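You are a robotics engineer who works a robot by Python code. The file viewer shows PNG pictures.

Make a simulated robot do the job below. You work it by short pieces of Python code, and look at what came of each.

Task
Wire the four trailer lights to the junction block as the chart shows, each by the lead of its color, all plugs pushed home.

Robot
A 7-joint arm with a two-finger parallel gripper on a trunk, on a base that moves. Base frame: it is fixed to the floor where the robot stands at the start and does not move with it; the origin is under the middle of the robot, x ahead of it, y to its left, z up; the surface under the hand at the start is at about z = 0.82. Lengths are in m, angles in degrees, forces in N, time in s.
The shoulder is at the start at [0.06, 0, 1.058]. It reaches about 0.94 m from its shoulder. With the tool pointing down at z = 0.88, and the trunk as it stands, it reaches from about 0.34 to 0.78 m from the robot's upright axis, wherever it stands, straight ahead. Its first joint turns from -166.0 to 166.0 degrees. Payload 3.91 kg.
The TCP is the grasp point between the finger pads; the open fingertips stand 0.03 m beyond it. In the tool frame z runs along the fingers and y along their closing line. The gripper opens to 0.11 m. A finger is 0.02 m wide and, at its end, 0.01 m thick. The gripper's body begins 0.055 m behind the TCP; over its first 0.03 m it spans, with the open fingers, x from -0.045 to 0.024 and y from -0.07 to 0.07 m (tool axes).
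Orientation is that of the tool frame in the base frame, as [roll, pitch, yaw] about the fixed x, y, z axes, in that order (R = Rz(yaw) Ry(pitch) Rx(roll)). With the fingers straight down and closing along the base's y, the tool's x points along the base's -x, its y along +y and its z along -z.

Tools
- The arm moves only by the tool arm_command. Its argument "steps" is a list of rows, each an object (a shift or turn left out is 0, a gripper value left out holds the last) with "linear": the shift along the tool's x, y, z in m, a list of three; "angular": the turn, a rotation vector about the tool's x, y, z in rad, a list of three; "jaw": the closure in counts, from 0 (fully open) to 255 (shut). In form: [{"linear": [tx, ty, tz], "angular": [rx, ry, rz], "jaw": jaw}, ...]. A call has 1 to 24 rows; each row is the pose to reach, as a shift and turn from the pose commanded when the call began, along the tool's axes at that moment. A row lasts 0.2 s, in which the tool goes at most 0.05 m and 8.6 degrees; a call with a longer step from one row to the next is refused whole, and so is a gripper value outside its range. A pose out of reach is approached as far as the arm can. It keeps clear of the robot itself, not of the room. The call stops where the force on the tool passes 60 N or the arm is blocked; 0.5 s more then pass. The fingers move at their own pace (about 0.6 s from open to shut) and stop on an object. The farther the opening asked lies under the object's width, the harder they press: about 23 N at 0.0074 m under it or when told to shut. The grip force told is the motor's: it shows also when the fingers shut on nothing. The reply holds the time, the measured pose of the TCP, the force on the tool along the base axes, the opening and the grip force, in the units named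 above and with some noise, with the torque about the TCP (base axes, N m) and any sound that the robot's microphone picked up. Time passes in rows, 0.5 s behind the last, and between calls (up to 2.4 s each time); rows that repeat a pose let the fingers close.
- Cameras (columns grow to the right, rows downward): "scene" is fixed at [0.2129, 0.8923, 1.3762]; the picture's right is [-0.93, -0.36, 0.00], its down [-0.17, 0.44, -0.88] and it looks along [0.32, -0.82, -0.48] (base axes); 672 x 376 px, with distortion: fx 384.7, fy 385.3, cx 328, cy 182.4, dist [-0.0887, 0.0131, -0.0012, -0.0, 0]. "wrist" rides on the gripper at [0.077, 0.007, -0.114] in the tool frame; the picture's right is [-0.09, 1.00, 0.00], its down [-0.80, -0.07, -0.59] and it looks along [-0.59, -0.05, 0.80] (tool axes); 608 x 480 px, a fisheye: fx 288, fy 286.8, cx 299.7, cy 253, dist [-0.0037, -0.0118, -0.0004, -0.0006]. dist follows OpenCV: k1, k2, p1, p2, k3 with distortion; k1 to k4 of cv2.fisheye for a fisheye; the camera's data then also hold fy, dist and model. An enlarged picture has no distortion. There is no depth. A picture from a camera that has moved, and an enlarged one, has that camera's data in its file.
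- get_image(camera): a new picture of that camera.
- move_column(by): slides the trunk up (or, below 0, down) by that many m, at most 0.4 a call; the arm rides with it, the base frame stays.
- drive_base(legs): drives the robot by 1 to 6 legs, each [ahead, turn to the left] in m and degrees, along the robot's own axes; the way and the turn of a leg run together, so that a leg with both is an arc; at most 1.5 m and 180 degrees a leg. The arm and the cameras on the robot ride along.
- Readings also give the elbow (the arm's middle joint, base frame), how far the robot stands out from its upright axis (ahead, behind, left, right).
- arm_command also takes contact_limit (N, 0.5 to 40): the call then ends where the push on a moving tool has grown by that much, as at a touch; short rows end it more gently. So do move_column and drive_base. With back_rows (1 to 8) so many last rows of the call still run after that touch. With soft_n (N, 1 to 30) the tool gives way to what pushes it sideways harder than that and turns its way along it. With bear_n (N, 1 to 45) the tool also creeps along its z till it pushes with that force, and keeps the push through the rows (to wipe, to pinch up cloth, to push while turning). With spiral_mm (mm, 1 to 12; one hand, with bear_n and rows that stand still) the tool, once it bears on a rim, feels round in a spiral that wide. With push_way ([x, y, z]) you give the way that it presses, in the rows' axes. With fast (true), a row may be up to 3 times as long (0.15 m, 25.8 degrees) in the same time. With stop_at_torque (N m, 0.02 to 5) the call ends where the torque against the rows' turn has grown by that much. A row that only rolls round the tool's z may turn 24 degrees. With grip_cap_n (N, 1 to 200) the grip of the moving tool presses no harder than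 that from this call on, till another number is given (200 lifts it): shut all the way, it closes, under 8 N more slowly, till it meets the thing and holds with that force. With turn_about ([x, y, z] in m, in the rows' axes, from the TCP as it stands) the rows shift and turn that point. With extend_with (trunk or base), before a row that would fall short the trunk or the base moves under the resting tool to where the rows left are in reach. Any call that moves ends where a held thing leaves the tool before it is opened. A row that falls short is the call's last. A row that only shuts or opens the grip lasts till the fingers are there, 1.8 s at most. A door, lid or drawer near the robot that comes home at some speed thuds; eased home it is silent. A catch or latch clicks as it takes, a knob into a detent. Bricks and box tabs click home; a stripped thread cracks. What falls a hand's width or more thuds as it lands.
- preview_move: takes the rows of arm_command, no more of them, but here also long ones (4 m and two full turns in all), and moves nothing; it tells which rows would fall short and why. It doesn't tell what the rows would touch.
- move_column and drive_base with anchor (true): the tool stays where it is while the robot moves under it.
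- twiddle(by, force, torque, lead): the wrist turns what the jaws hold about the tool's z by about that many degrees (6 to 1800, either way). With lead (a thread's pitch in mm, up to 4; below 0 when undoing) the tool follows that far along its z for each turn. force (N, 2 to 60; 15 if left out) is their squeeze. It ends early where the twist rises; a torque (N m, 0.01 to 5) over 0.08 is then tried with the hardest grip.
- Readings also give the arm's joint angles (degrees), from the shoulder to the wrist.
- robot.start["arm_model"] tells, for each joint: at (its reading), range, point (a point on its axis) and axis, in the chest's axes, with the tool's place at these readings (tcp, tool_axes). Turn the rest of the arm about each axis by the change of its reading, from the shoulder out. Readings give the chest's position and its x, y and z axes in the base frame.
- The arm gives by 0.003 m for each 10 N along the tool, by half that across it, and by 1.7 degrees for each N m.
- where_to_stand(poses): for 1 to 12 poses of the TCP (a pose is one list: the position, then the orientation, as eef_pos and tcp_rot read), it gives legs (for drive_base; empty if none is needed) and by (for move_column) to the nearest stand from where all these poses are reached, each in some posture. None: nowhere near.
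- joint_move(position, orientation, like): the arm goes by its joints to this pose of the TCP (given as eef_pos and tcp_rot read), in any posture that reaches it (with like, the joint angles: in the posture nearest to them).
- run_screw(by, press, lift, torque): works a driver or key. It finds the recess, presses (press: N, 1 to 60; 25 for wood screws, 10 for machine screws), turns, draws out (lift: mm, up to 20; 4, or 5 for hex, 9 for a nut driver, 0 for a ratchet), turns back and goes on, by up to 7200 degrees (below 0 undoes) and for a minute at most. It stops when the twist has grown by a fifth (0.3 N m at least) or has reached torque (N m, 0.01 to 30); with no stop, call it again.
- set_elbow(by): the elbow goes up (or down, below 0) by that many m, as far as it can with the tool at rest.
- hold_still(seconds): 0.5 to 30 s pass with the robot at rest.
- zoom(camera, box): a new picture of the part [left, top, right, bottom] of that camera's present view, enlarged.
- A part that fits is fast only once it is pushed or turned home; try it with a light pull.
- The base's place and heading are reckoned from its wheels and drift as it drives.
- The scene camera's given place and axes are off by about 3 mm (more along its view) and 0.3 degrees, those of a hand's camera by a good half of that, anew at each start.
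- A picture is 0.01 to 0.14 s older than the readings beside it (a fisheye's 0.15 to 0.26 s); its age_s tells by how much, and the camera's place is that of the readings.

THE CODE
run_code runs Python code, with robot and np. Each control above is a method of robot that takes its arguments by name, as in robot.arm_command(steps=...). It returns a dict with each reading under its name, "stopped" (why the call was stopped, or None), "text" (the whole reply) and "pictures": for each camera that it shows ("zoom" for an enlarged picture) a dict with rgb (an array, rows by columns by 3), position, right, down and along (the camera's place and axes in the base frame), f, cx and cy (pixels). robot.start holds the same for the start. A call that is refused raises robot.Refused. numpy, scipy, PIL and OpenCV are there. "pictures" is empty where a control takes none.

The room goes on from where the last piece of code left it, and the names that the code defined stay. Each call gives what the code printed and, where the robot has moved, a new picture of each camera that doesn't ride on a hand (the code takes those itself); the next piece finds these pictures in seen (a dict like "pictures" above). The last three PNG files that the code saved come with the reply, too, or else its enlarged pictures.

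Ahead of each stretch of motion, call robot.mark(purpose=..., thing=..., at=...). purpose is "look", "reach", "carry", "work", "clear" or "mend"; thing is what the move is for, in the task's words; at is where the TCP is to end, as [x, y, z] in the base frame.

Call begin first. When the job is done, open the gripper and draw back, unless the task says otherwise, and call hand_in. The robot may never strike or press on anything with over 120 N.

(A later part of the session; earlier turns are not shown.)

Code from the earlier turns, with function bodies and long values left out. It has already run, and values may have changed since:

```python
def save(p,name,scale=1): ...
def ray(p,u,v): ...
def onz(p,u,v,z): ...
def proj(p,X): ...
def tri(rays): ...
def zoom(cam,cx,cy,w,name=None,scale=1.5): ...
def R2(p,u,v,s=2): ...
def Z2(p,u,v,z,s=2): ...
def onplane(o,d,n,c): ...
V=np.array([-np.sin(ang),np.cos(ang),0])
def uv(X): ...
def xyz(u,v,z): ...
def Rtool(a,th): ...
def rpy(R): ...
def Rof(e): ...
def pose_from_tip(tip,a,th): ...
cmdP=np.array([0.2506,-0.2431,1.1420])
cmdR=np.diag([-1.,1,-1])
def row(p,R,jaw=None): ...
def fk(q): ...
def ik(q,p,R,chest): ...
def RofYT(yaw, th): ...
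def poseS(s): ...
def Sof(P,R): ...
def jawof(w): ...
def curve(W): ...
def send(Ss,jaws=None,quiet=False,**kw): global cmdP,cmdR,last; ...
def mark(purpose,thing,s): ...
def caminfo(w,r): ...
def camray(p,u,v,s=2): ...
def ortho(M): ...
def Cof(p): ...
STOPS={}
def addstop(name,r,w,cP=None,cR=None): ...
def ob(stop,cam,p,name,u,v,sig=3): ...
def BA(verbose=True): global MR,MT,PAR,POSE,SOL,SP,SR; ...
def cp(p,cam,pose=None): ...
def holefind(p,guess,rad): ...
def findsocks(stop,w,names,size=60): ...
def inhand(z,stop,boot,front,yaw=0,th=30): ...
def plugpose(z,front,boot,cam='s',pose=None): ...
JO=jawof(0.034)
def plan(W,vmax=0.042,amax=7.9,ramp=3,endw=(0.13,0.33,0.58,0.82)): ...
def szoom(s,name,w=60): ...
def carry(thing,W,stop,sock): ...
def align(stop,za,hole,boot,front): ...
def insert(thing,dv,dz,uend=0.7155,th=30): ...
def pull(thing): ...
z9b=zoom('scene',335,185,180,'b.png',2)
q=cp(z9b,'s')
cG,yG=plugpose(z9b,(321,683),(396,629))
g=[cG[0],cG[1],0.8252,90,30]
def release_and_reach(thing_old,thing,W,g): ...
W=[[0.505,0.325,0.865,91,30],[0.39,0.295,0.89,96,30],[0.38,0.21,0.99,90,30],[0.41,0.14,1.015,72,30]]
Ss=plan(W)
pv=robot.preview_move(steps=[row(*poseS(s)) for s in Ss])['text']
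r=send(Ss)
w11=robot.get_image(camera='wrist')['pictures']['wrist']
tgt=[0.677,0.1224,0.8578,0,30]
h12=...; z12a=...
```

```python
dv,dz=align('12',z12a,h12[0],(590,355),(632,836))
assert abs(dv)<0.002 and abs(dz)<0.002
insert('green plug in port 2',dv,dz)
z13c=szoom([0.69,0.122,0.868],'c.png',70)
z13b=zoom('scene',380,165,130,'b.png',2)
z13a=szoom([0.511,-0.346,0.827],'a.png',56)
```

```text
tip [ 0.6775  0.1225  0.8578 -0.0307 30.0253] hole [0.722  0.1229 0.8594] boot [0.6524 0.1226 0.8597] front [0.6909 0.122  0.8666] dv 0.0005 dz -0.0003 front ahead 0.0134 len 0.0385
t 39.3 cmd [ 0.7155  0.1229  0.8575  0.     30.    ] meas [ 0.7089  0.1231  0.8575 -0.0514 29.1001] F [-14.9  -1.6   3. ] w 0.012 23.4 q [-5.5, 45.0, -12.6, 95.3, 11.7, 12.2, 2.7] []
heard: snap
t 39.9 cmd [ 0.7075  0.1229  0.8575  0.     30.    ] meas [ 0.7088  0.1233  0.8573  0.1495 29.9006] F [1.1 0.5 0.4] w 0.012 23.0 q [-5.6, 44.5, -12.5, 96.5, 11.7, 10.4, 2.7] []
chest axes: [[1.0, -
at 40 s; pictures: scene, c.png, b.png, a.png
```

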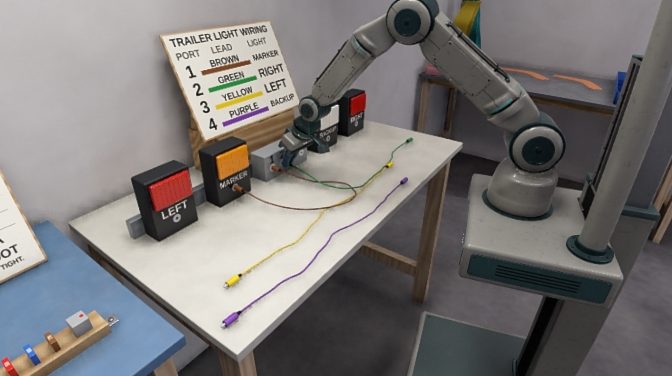

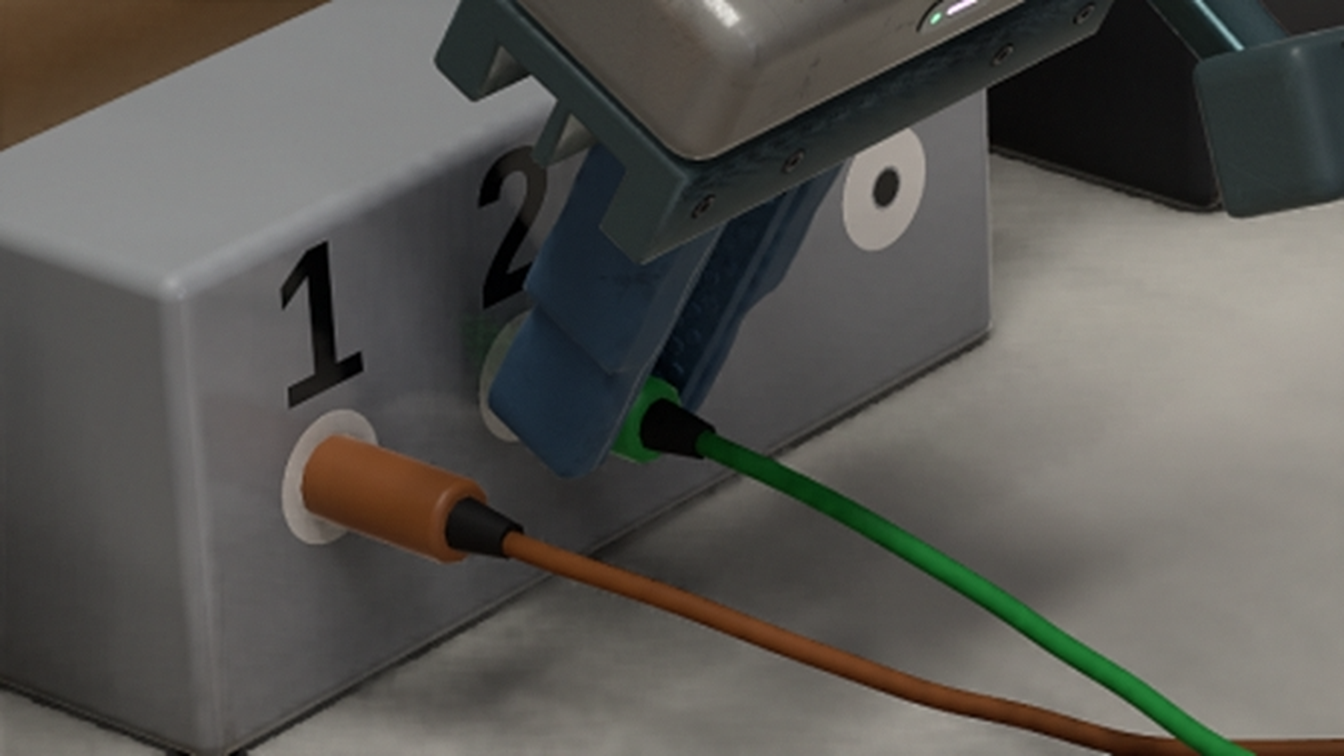

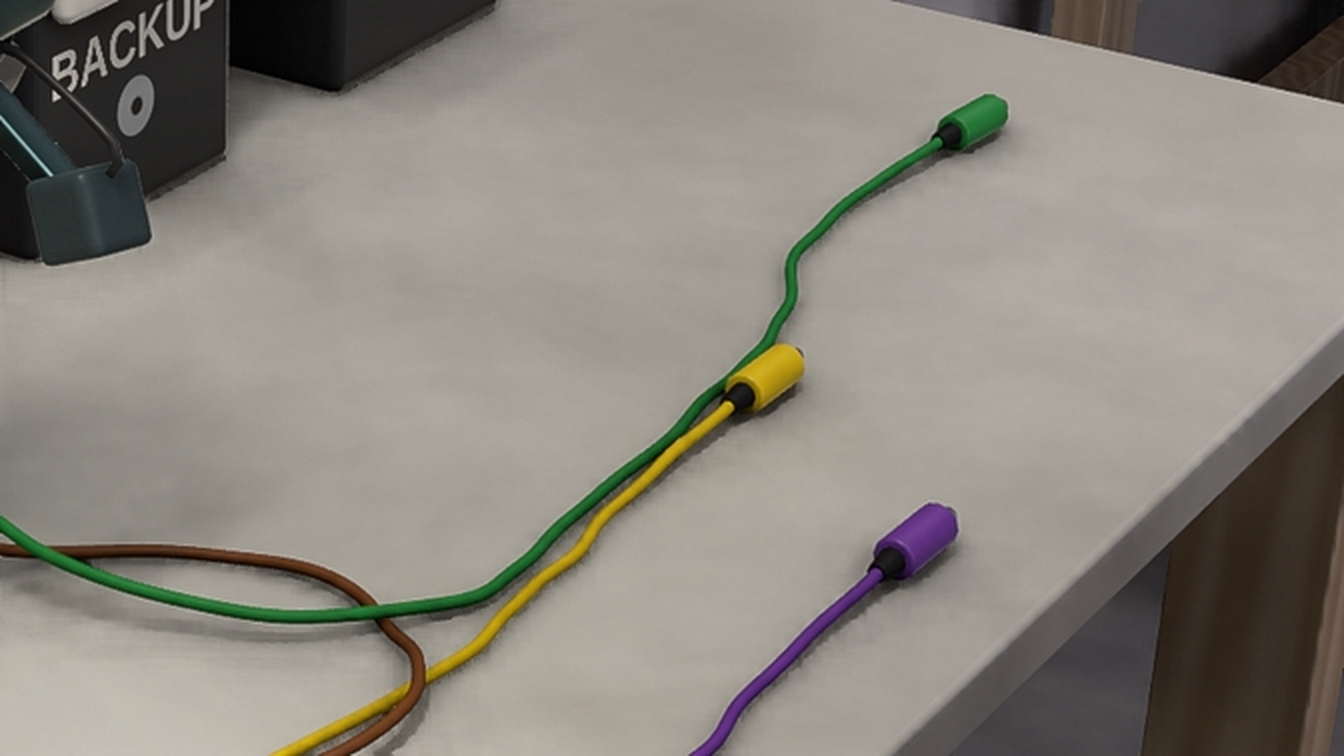

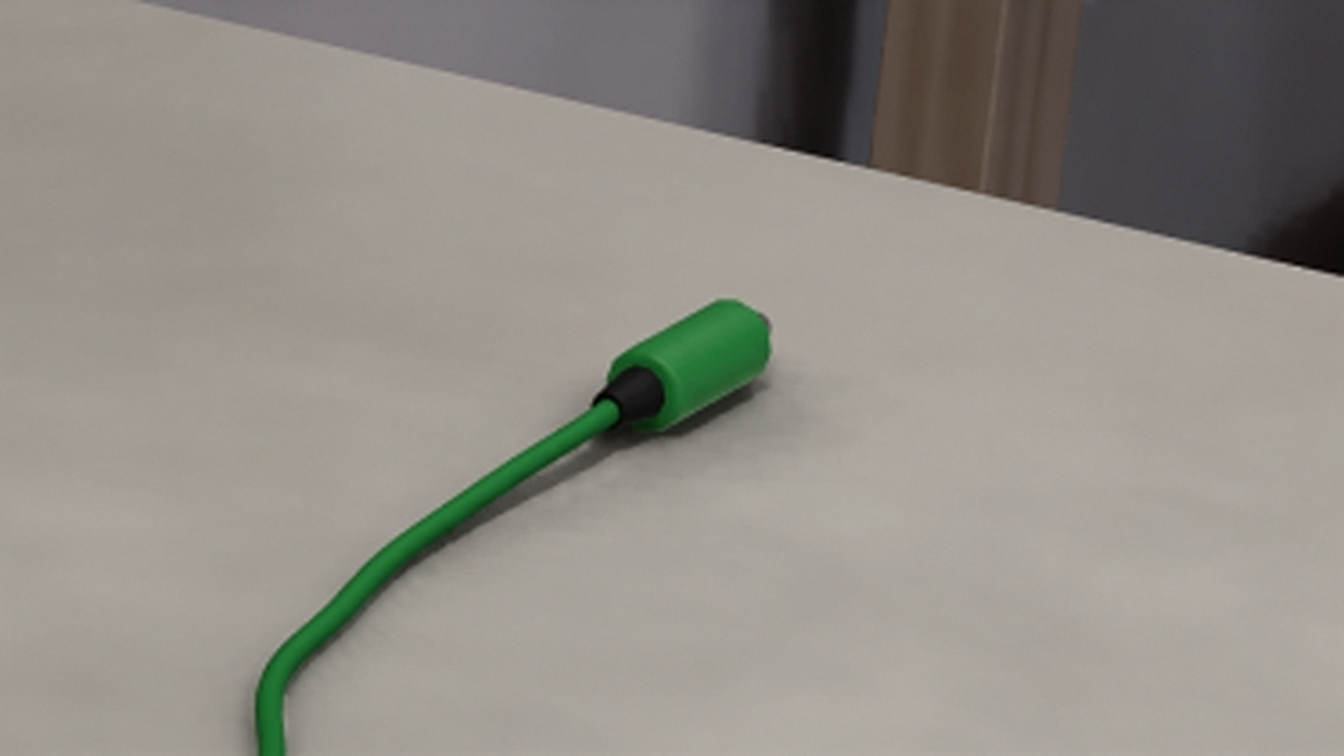

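```python
def pull(thing):
    c=Sof(cmdP,cmdR); um=Sof(np.array(last['eef_pos']),Rof(last['tcp_rot']))[0]
    Ss=[np.r_[u,c[1:]] for u in (um+0.002,um-0.002)]
    mark('work','light pull on '+thing,Ss[-1]); r=send(Ss); print(r['text'].split('\n')[-1][:20])
cG,yG=plugpose(z13a,(735,340),(607,411))
g=[cG[0],cG[1]+0.0005,0.8252,yG,30]
W=[[0.675,0.122,0.915,0,30],[0.58,-0.08,0.95,-45,30],[g[0],g[1]+0.012,0.91,yG,30],[g[0],g[1]+0.001,0.85,yG,30],g]
r=release_and_reach('green plug in port 2','green lead, right plug',W,g)
if r['ft_force'][2]<4 and not r['stopped']: r=send([g],[255])
z14a=zoom('wrist',303,215,120,'a.png',1); z14c=zoom('scene',290,175,130,'c.png',1.5)
```

```text
plug [ 0.5112 -0.3543  0.8268] len 0.0393 yaw -95.3
18 every row is in reach
open 0.0342 chest axes: [[1.0, -0.0002, -0
t 44.6 cmd [  0.5112  -0.3538   0.8252 -95.3327  30.    ] meas [  0.5112  -0.3546   0.825  -95.2498  30.1001] F [-0.2  0.3 -0.8] w 0.0342 0.1 q [8.8, 58.9, -50.1, 99.8, 29.4, 26.0, 47.5] []
t 45.1 cmd [  0.5112  -0.3538   0.8252 -95.3327  30.    ] meas [  0.5114  -0.3547   0.8247 -95.2498  30.1001] F [-0.6  0.2  0.1] w 0.0126 22.8 q [8.8, 58.9, -50.0, 99.8, 29.4, 26.0, 47.5] []
at 45 s; pictures: scene, a.png, c.png
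```

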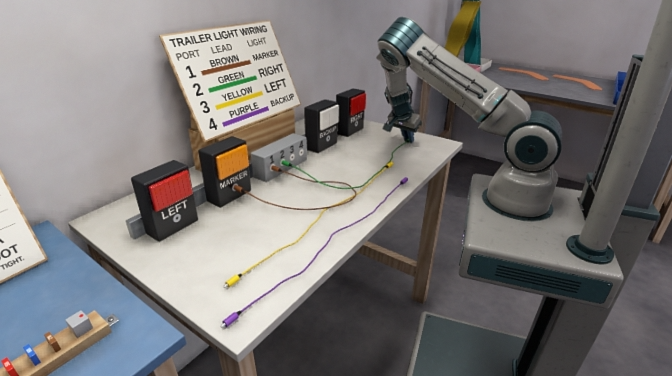

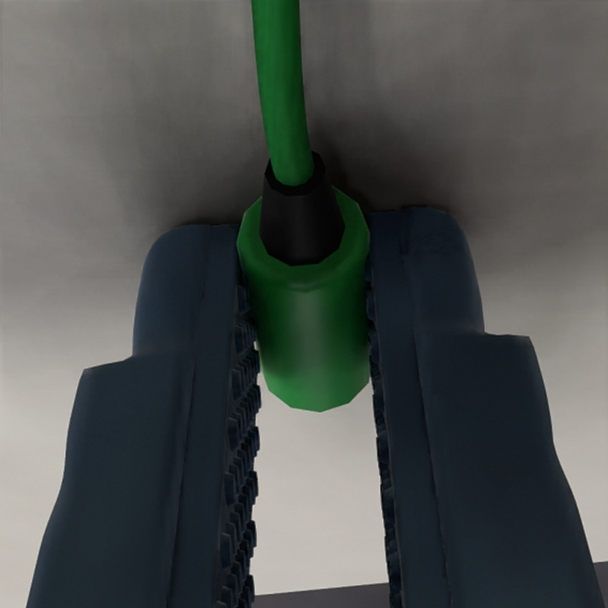

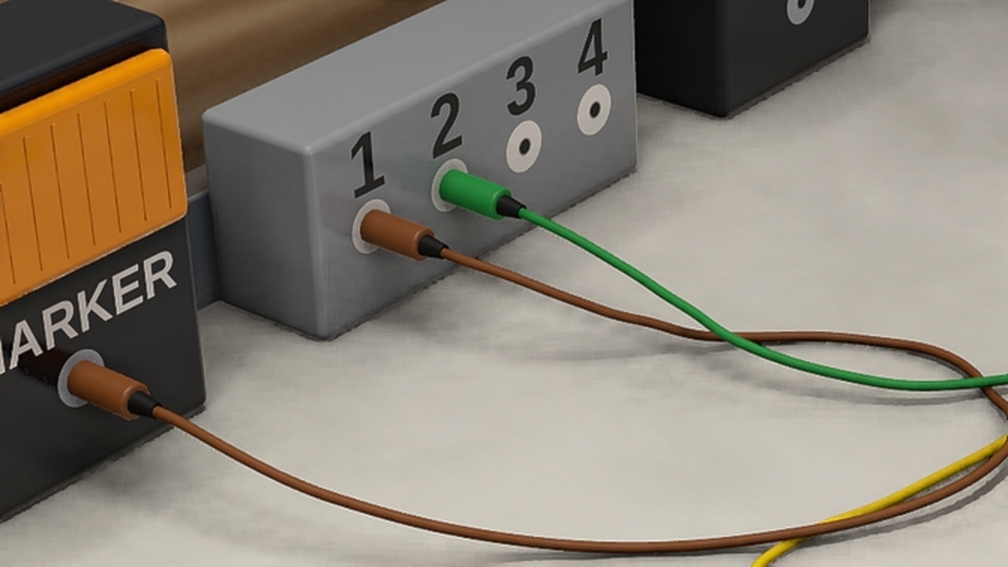

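```python
tgt=[0.677,-0.3105,0.8578,0,30]
w15,z15a,z15c,h15=carry('green lead plug to RIGHT light',[[0.52,-0.353,0.865,-93,30],[0.615,-0.34,0.875,-55,30],[0.66,-0.3115,0.860,-2,30],tgt],'15','RIGHT')
```

```text
16 every row is in reach
t 48.8 cmd [ 0.677  -0.3105  0.8578  0.     30.    ] meas [ 0.676  -0.3112  0.858   0.0502 30.1001] F [0.5 0.3 0.7] w 0.0126 23.0 q [60.7, 52.1, 20.5, 82.8, 3.8, 22.2, -40.0] []
15 [array([ 0.676 , -0.3112,  0.858 ,  0.0502, 30.1001]), array([ 0.6748, -0.3114,  0.8577,  0.1498, 30.2238]), array([ 0.677 , -0.3105,  0.8578,  0.    , 30.    ])]
hole pred [664.5613 949.0114] found (array([659.2119, 958.641 ]), (np.int32(47), np.int32(43), np.int32(1489)))
at 49 s; pictures: scene, a.png, c.png
```

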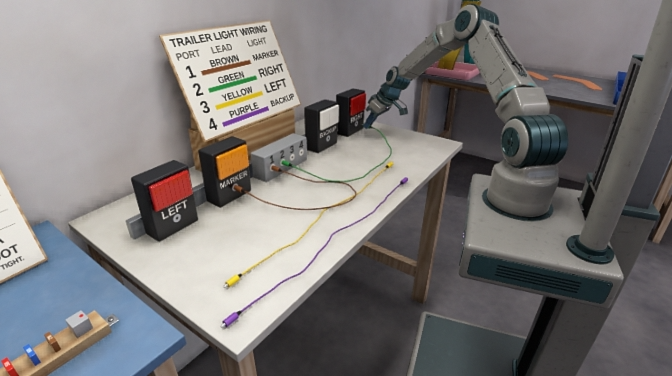

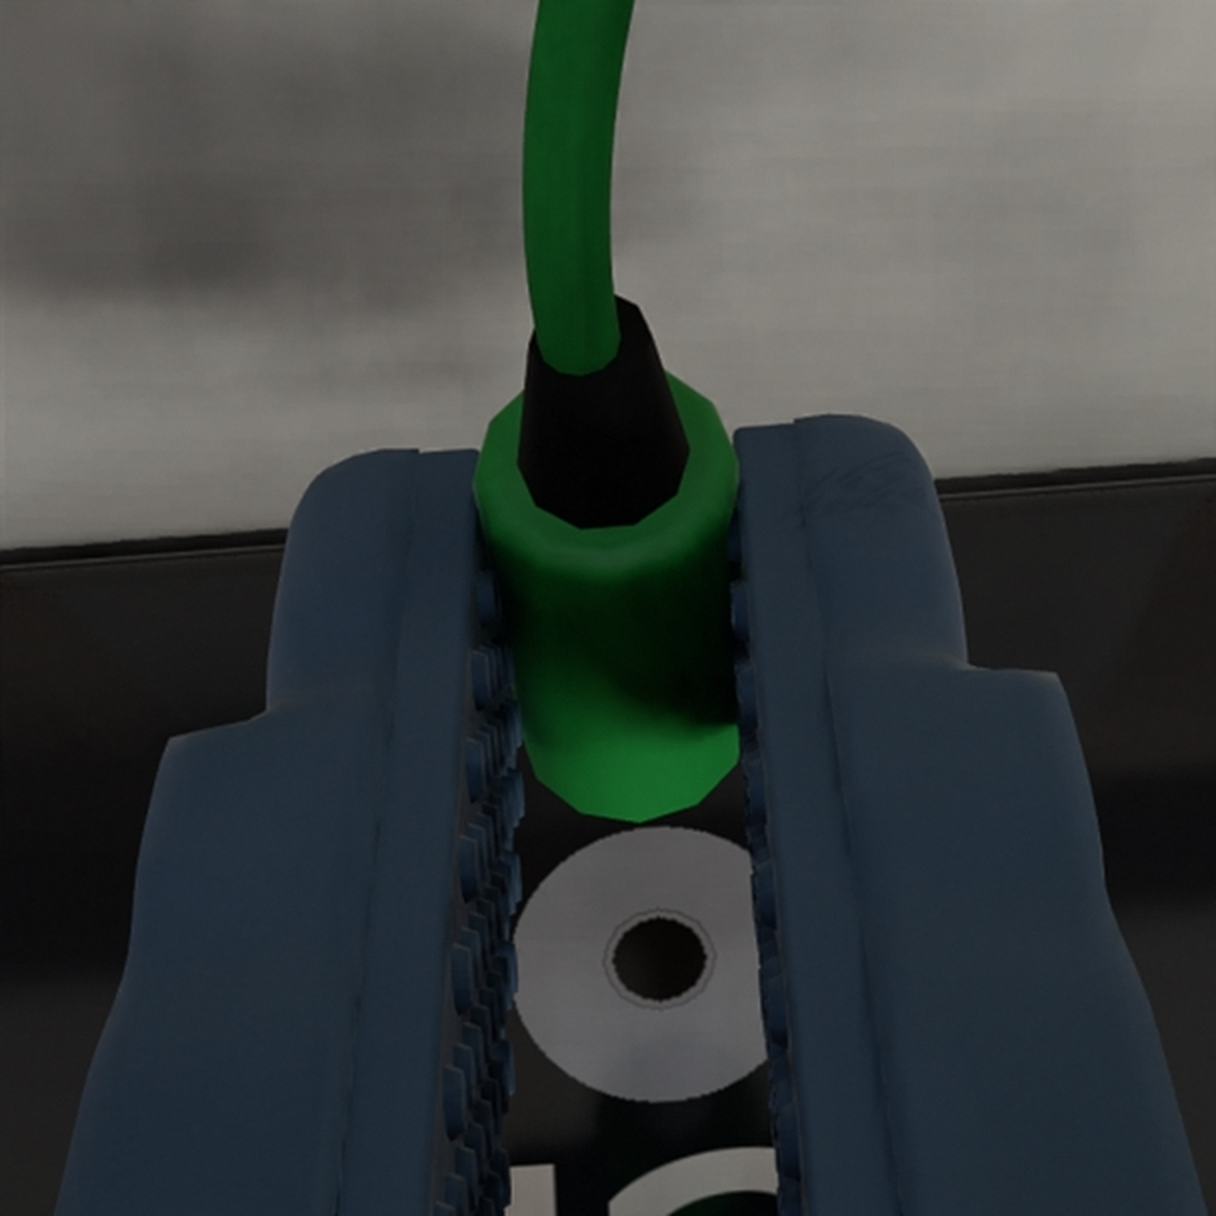

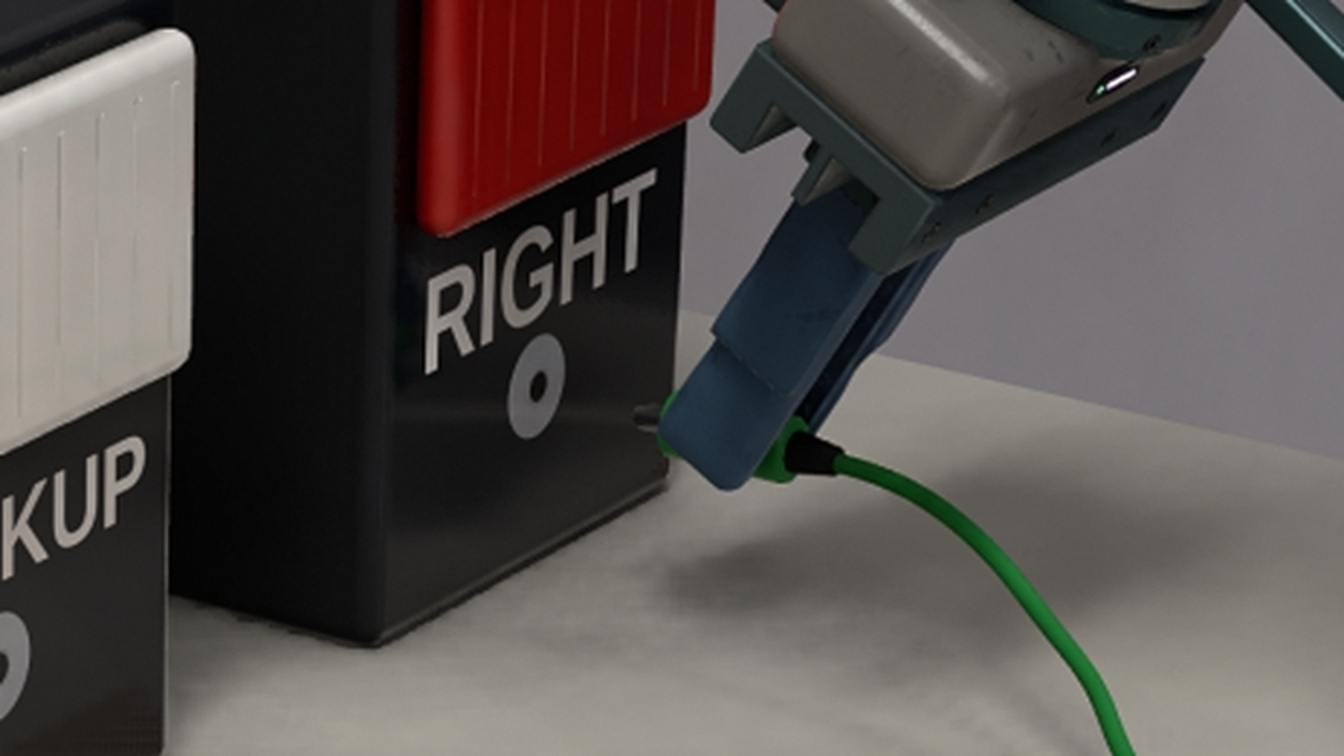

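```python
dv,dz=align('15',z15a,h15[0],(588,336),(631,822))
print('pin',uv(onplane(*R2(cp(z15c,'s'),634,415),V,-0.3111)),'boot',uv(onplane(*R2(cp(z15c,'s'),838,462),V,-0.3111)),'hole',uv(onplane(*R2(cp(z15c,'s'),539,387),V,-0.3111)))
assert abs(dv)<0.002 and abs(dz)<0.002
insert('green plug in RIGHT light',dv,dz,uend=0.718)
z16c=szoom([0.69,-0.31,0.868],'c.png',70)
z16b=zoom('scene',340,175,180,'b.png',2)
z16a=szoom([0.472,-0.117,0.827],'a.png',56)
```

```text
tip [ 0.6759 -0.311   0.8578  0.0667 30.108 ] hole [ 0.722  -0.3111  0.8602] boot [ 0.6493 -0.311   0.8597] front [ 0.6875 -0.3115  0.8666] dv -0.0 dz 0.0004 front ahead 0.0115 len 0.0382
pin [ 0.6984 -0.3111  0.8586] boot [ 0.6506 -0.3111  0.8589] hole [ 0.7213 -0.3111  0.8598]
t 51.1 cmd [ 0.718  -0.3105  0.8582  0.     30.    ] meas [ 0.7096 -0.3107  0.8573  0.1939 29.001 ] F [-19.5   2.    2. ] w 0.0126 23.6 q [55.1, 55.6, 16.1, 73.4, 6.0, 28.0, -38.8] []
heard: snap
t 51.8 cmd [ 0.7076 -0.3105  0.8582  0.     30.    ] meas [ 0.7096 -0.3106  0.8572  0.     30.2   ] F [ 1.2 -0.7 -0.3] w 0.0126 23.5 q [56.1, 54.9, 16.9, 75.4, 6.3, 25.6, -39.6] []
chest axes: [[1.0, 0
at 52 s; pictures: scene, c.png, b.png, a.png
```

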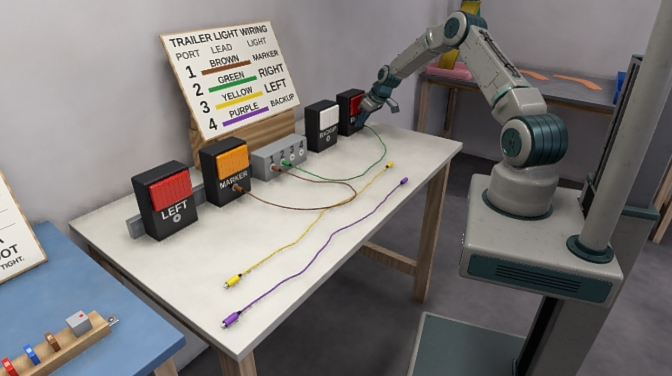

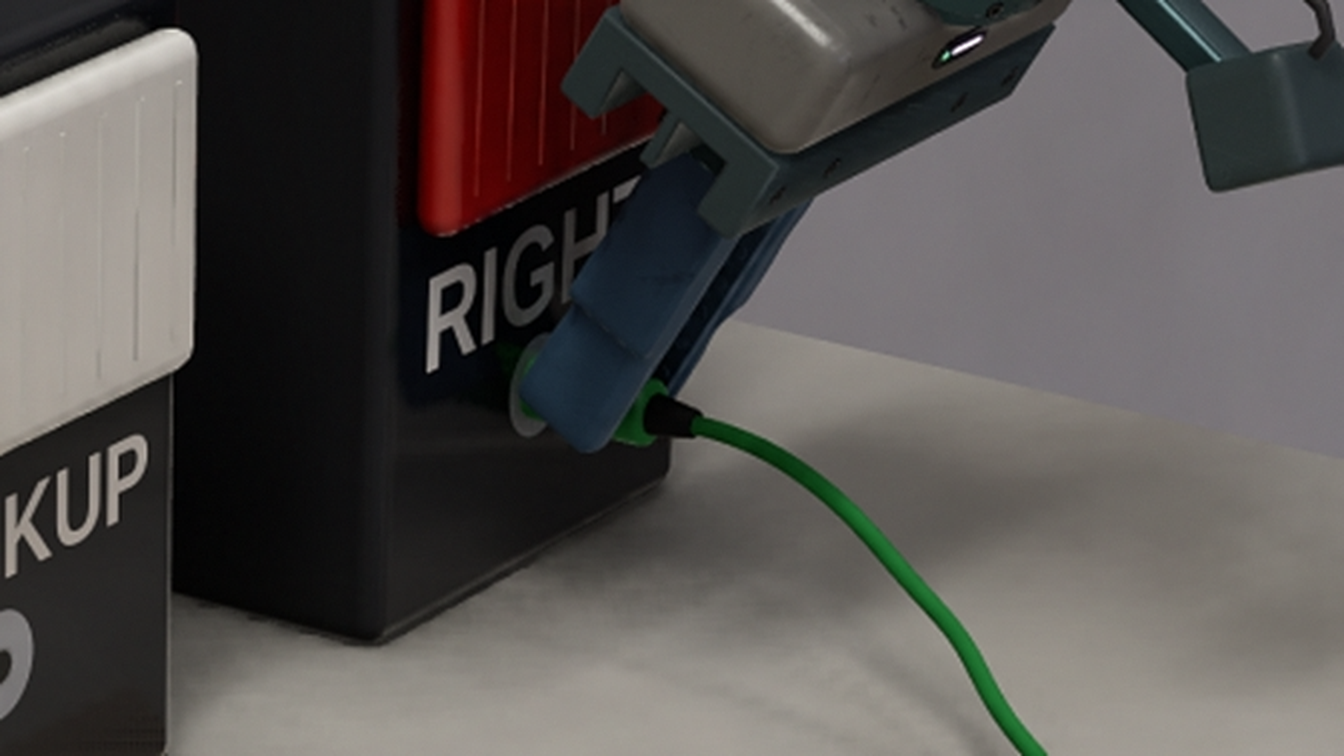

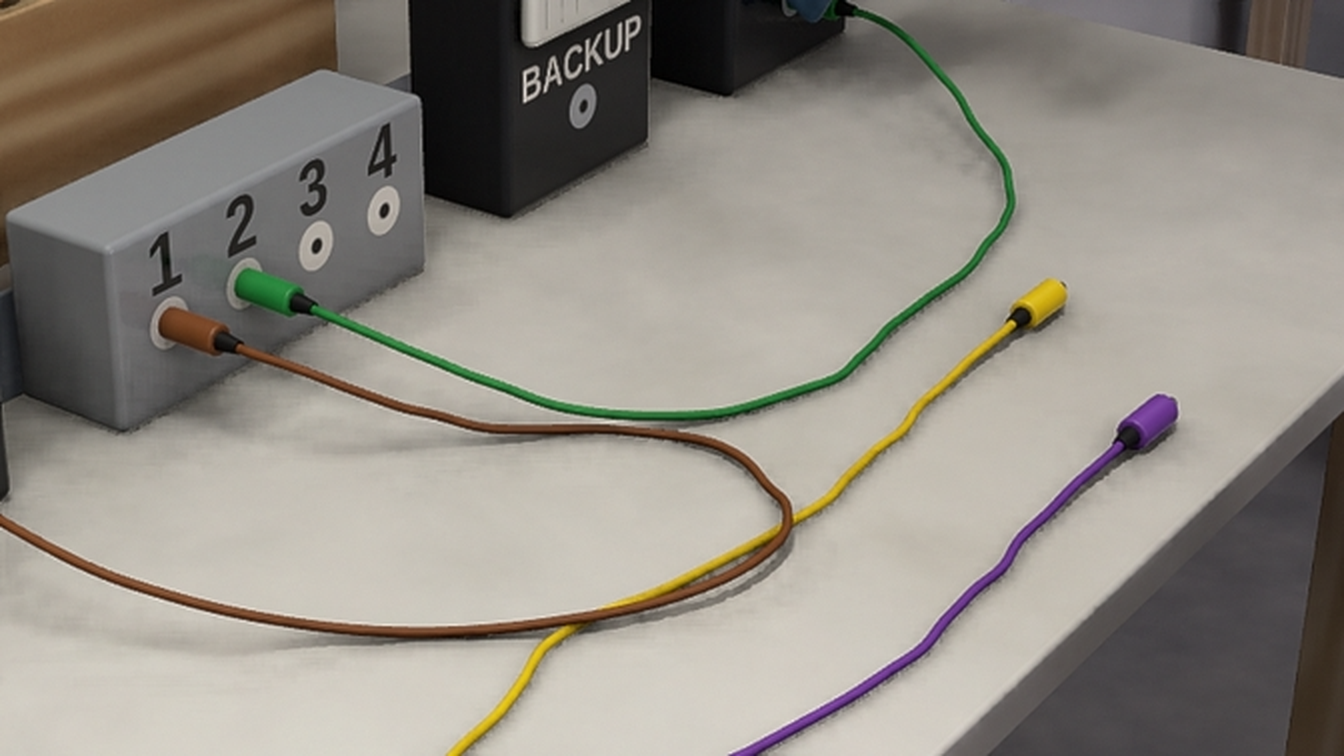

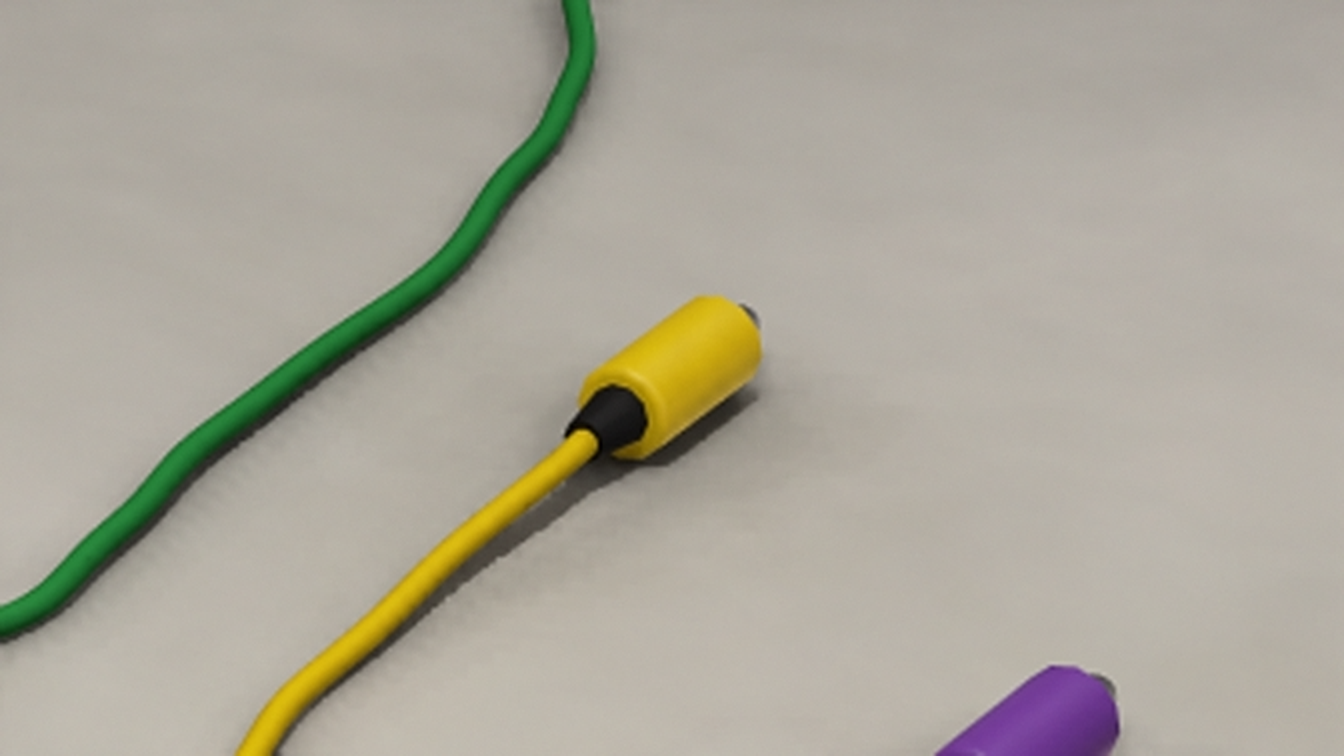

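```python
cY,yY=plugpose(z16a,(718,342),(585,441))
g=[cY[0],cY[1]+0.0012,0.8252,yY,30]
W=[[0.675,-0.31,0.915,0,30],[0.57,-0.22,0.94,-45,30],[g[0],g[1]-0.0,0.91,yY,30],[g[0],g[1],0.85,yY,30],g]
r=release_and_reach('green plug in RIGHT light','yellow lead, right plug',W,g)
if r['ft_force'][2]<4 and not r['stopped']: r=send([g],[255])
z17a=zoom('wrist',303,215,120,'a.png',1); z17c=szoom([0.69,-0.31,0.868],'c.png',70)
```

```text
plug [ 0.4721 -0.1179  0.8268] len 0.0382 yaw -90.3
17 every row is in reach
open 0.0345 chest axes: [[1.0, 0.0002, 0.0
t 56.5 cmd [  0.4721  -0.1167   0.8252 -90.3102  30.    ] meas [  0.4722  -0.1177   0.8263 -90.3     29.9   ] F [ 0.1  0.  -0.1] w 0.0345 0.1 q [-26.9, 52.8, -54.6, 122.9, 28.2, 23.1, 65.0] []
t 57.0 cmd [  0.4721  -0.1167   0.8252 -90.3102  30.    ] meas [  0.4723  -0.1174   0.8262 -90.3     29.9   ] F [-0.4  0.3 -0.1] w 0.0122 23.5 q [-26.9, 52.8, -54.6, 122.9, 28.3, 23.1, 65.0] []
at 57 s; pictures: scene, a.png, c.png
```

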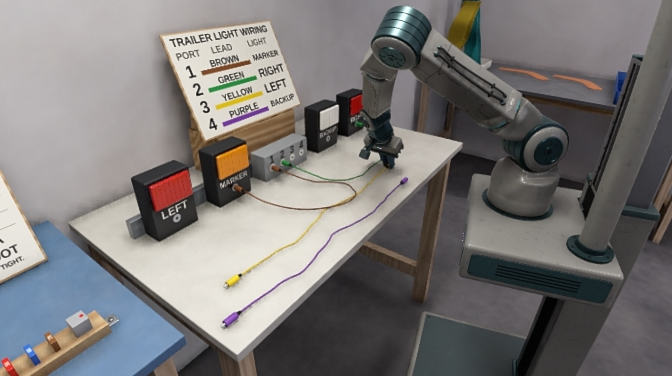

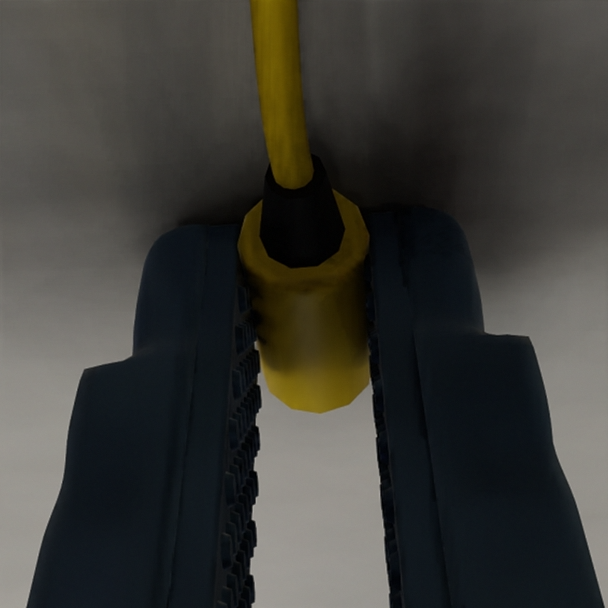

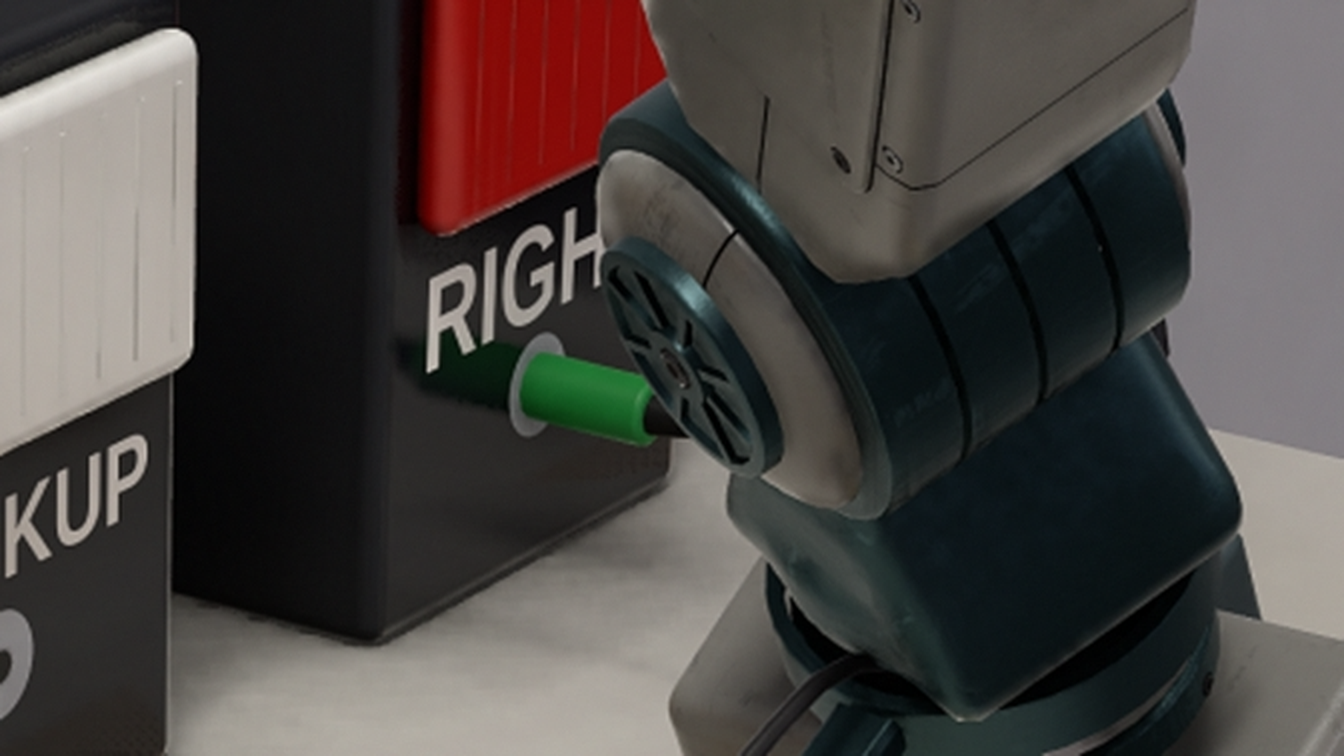

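```python
tgt=[0.677,0.0768,0.8583,0,30]
w18,z18a,z18c,h18=carry('yellow lead plug to port 3',[[0.465,-0.113,0.87,-90,30],[0.41,-0.06,0.95,-90,30],[0.42,0.04,1.03,-70,30],[0.62,0.075,0.97,-10,30],[0.663,0.0768,0.868,0,30],tgt],'18','3')
z18b=zoom('scene',310,220,260,'b.png',2)
```

```text
20 every row is in reach
t 61.3 cmd [ 0.677   0.0768  0.8583  0.     30.    ] meas [ 0.6784  0.0767  0.8585  0.1006 30.2003] F [ 0.   0.2 -0.5] w 0.0122 22.7 q [1.6, 40.1, -8.1, 105.0, 12.5, 5.4, -3.7] []
18 [array([ 0.6784,  0.0767,  0.8585,  0.1006, 30.2003]), array([ 0.677 ,  0.0767,  0.8588, -0.088 , 30.1799]), array([ 0.677 ,  0.0768,  0.8583,  0.    , 30.    ])]
hole pred [650.7964 932.9122] found (array([659.7881, 937.5025]), (np.int32(48), np.int32(44), np.int32(1590)))
at 61 s; pictures: scene, a.png, c.png, b.png
```

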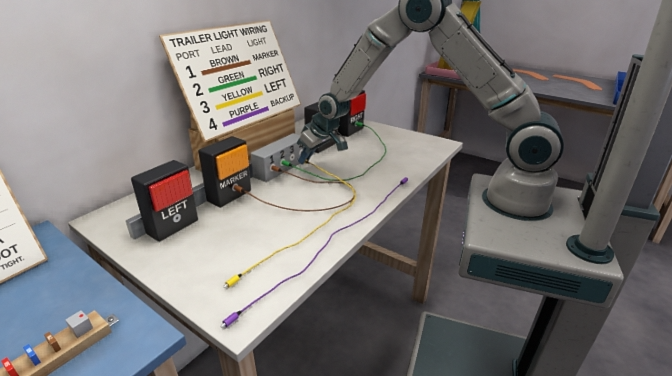

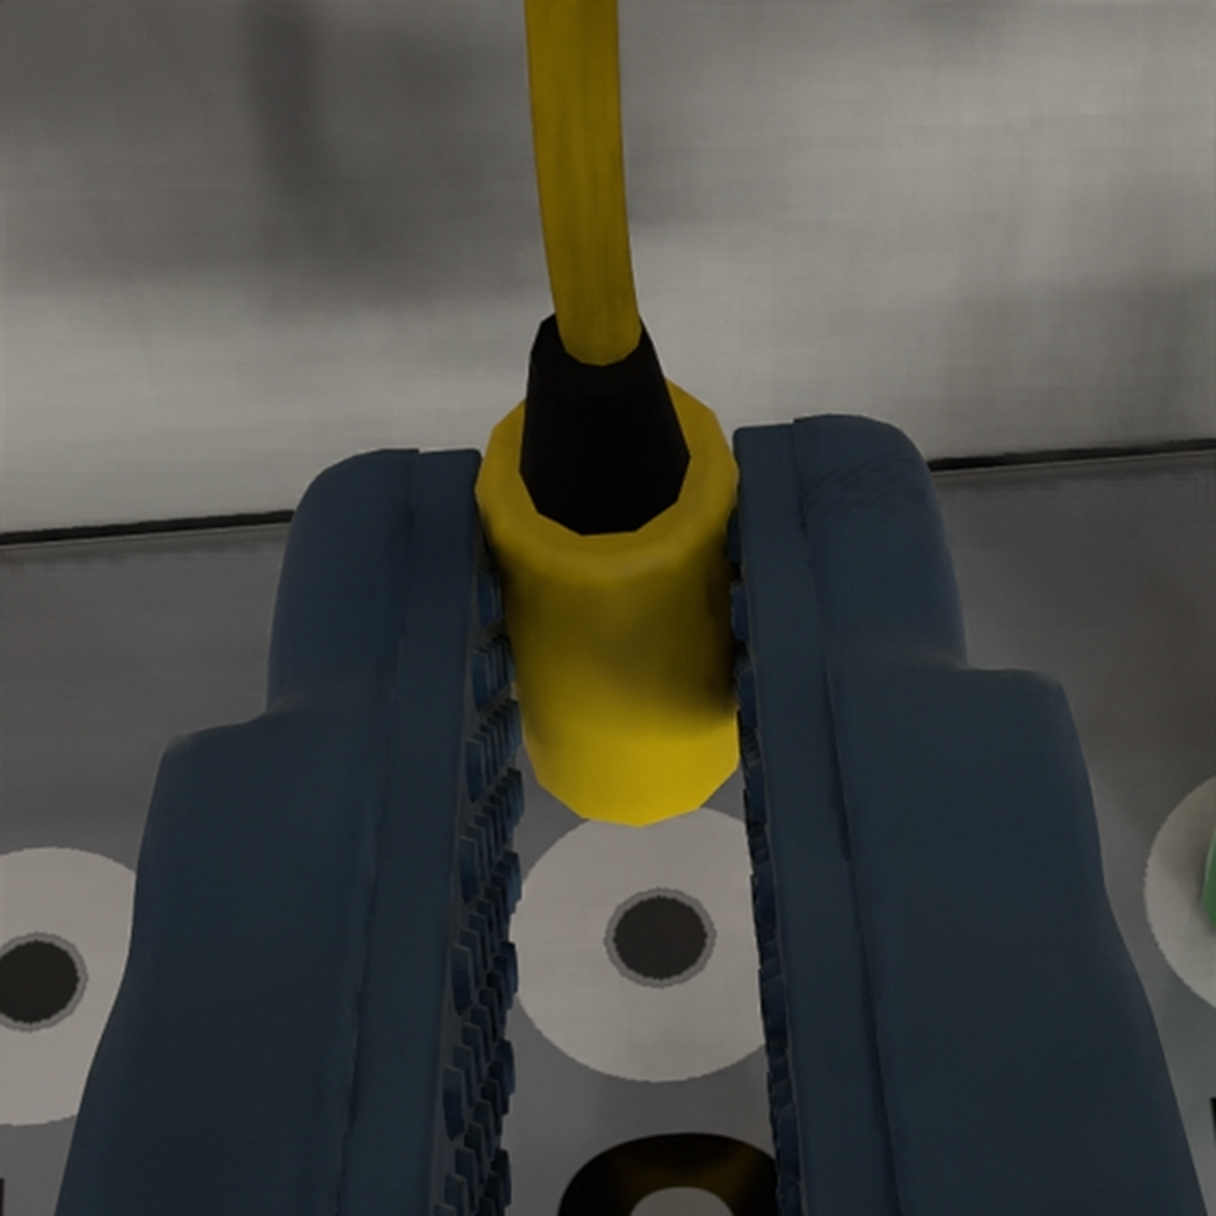

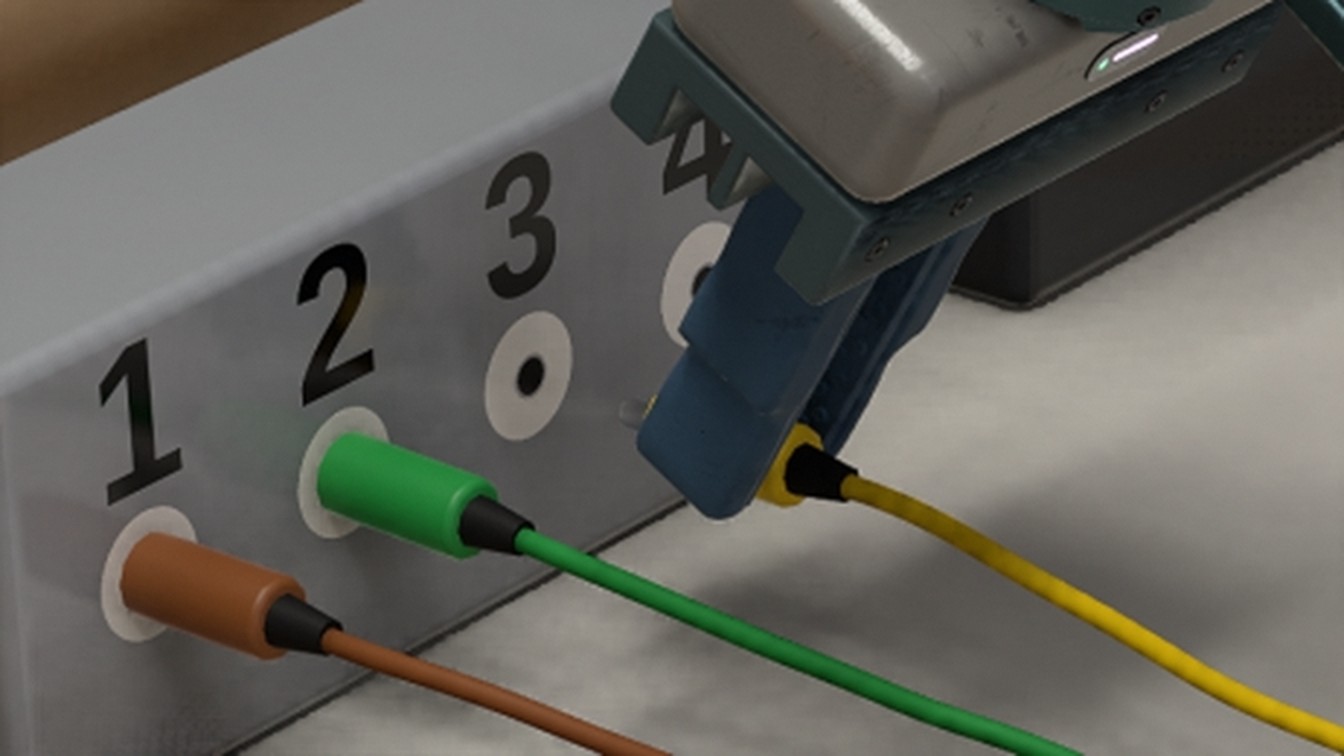

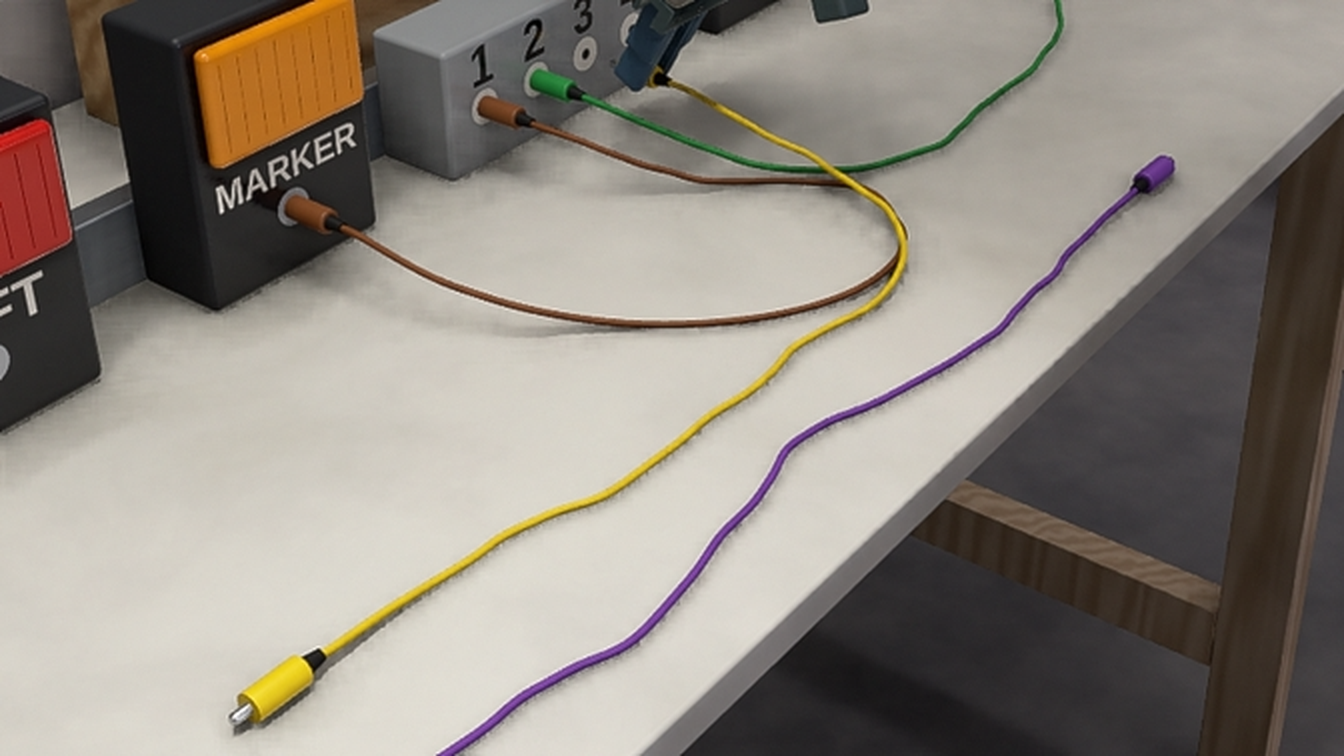

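```python
def align2(stop,za,zc,hole,bootw,boots,front):
    dv,dz=align(stop,za,hole,bootw,front)
    P,R=STOPS[stop][:2]; s=Sof(P,R); q=cp(za,'w',(P,R))
    X,e=tri([R2(q,*bootw),R2(cp(zc,'s'),*boots)]); print('boot tri',uv(X),np.round(e,4),'scene only',uv(onplane(*R2(cp(zc,'s'),*boots),V,s[1])))
    return dv,dz
dv,dz=align2('18',z18a,z18c,h18[0],(591,344),(846,486),(633,826))
dz+=0.0008
assert abs(dv)<0.002 and abs(dz)<0.002
def pull(thing):
    c=Sof(cmdP,cmdR); um=Sof(np.array(last['eef_pos']),Rof(last['tcp_rot']))[0]
    Ss=[np.r_[u,c[1:]] for u in (um+0.002,um-0.0024)]
    mark('work','light pull on '+thing,Ss[-1]); r=send(Ss); print(r['text'].split('\n')[-1][:20])
insert('yellow plug in port 3',dv,dz,uend=0.7155)
z19c=szoom([0.69,0.076,0.868],'c.png',70)
z19a=szoom([0.478,0.556,0.827],'a.png',70)
```

```text
tip [ 0.6774  0.0767  0.8585  0.0042 30.1267] hole [0.722  0.0768 0.8599] boot [0.6514 0.0769 0.8604] front [0.6895 0.0764 0.8673] dv 0.0001 dz -0.0005 front ahead 0.0121 len 0.0381
boot tri [0.654  0.0768 0.8586] [0.0001 0.0001] scene only [0.6541 0.0767 0.8586]
t 63.6 cmd [ 0.7155  0.0769  0.8586  0.     30.    ] meas [ 0.7068  0.0756  0.8588 -0.0515 29.0001] F [-16.4  -0.7   2.5] w 0.0122 23.3 q [1.9, 43.7, -8.8, 97.0, 12.3, 10.9, -3.4] []
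heard: snap
t 64.3 cmd [ 0.7044  0.0769  0.8586  0.     30.    ] meas [ 0.7078  0.0771  0.8585 -0.1494 30.4001] F [ 6.1  0.3 -0.6] w 0.0122 23.0 q [2.0, 43.0, -8.4, 98.8, 12.3, 8.3, -3.6] []
chest axes: [[1.0, -
at 64 s; pictures: scene, c.png, a.png
```

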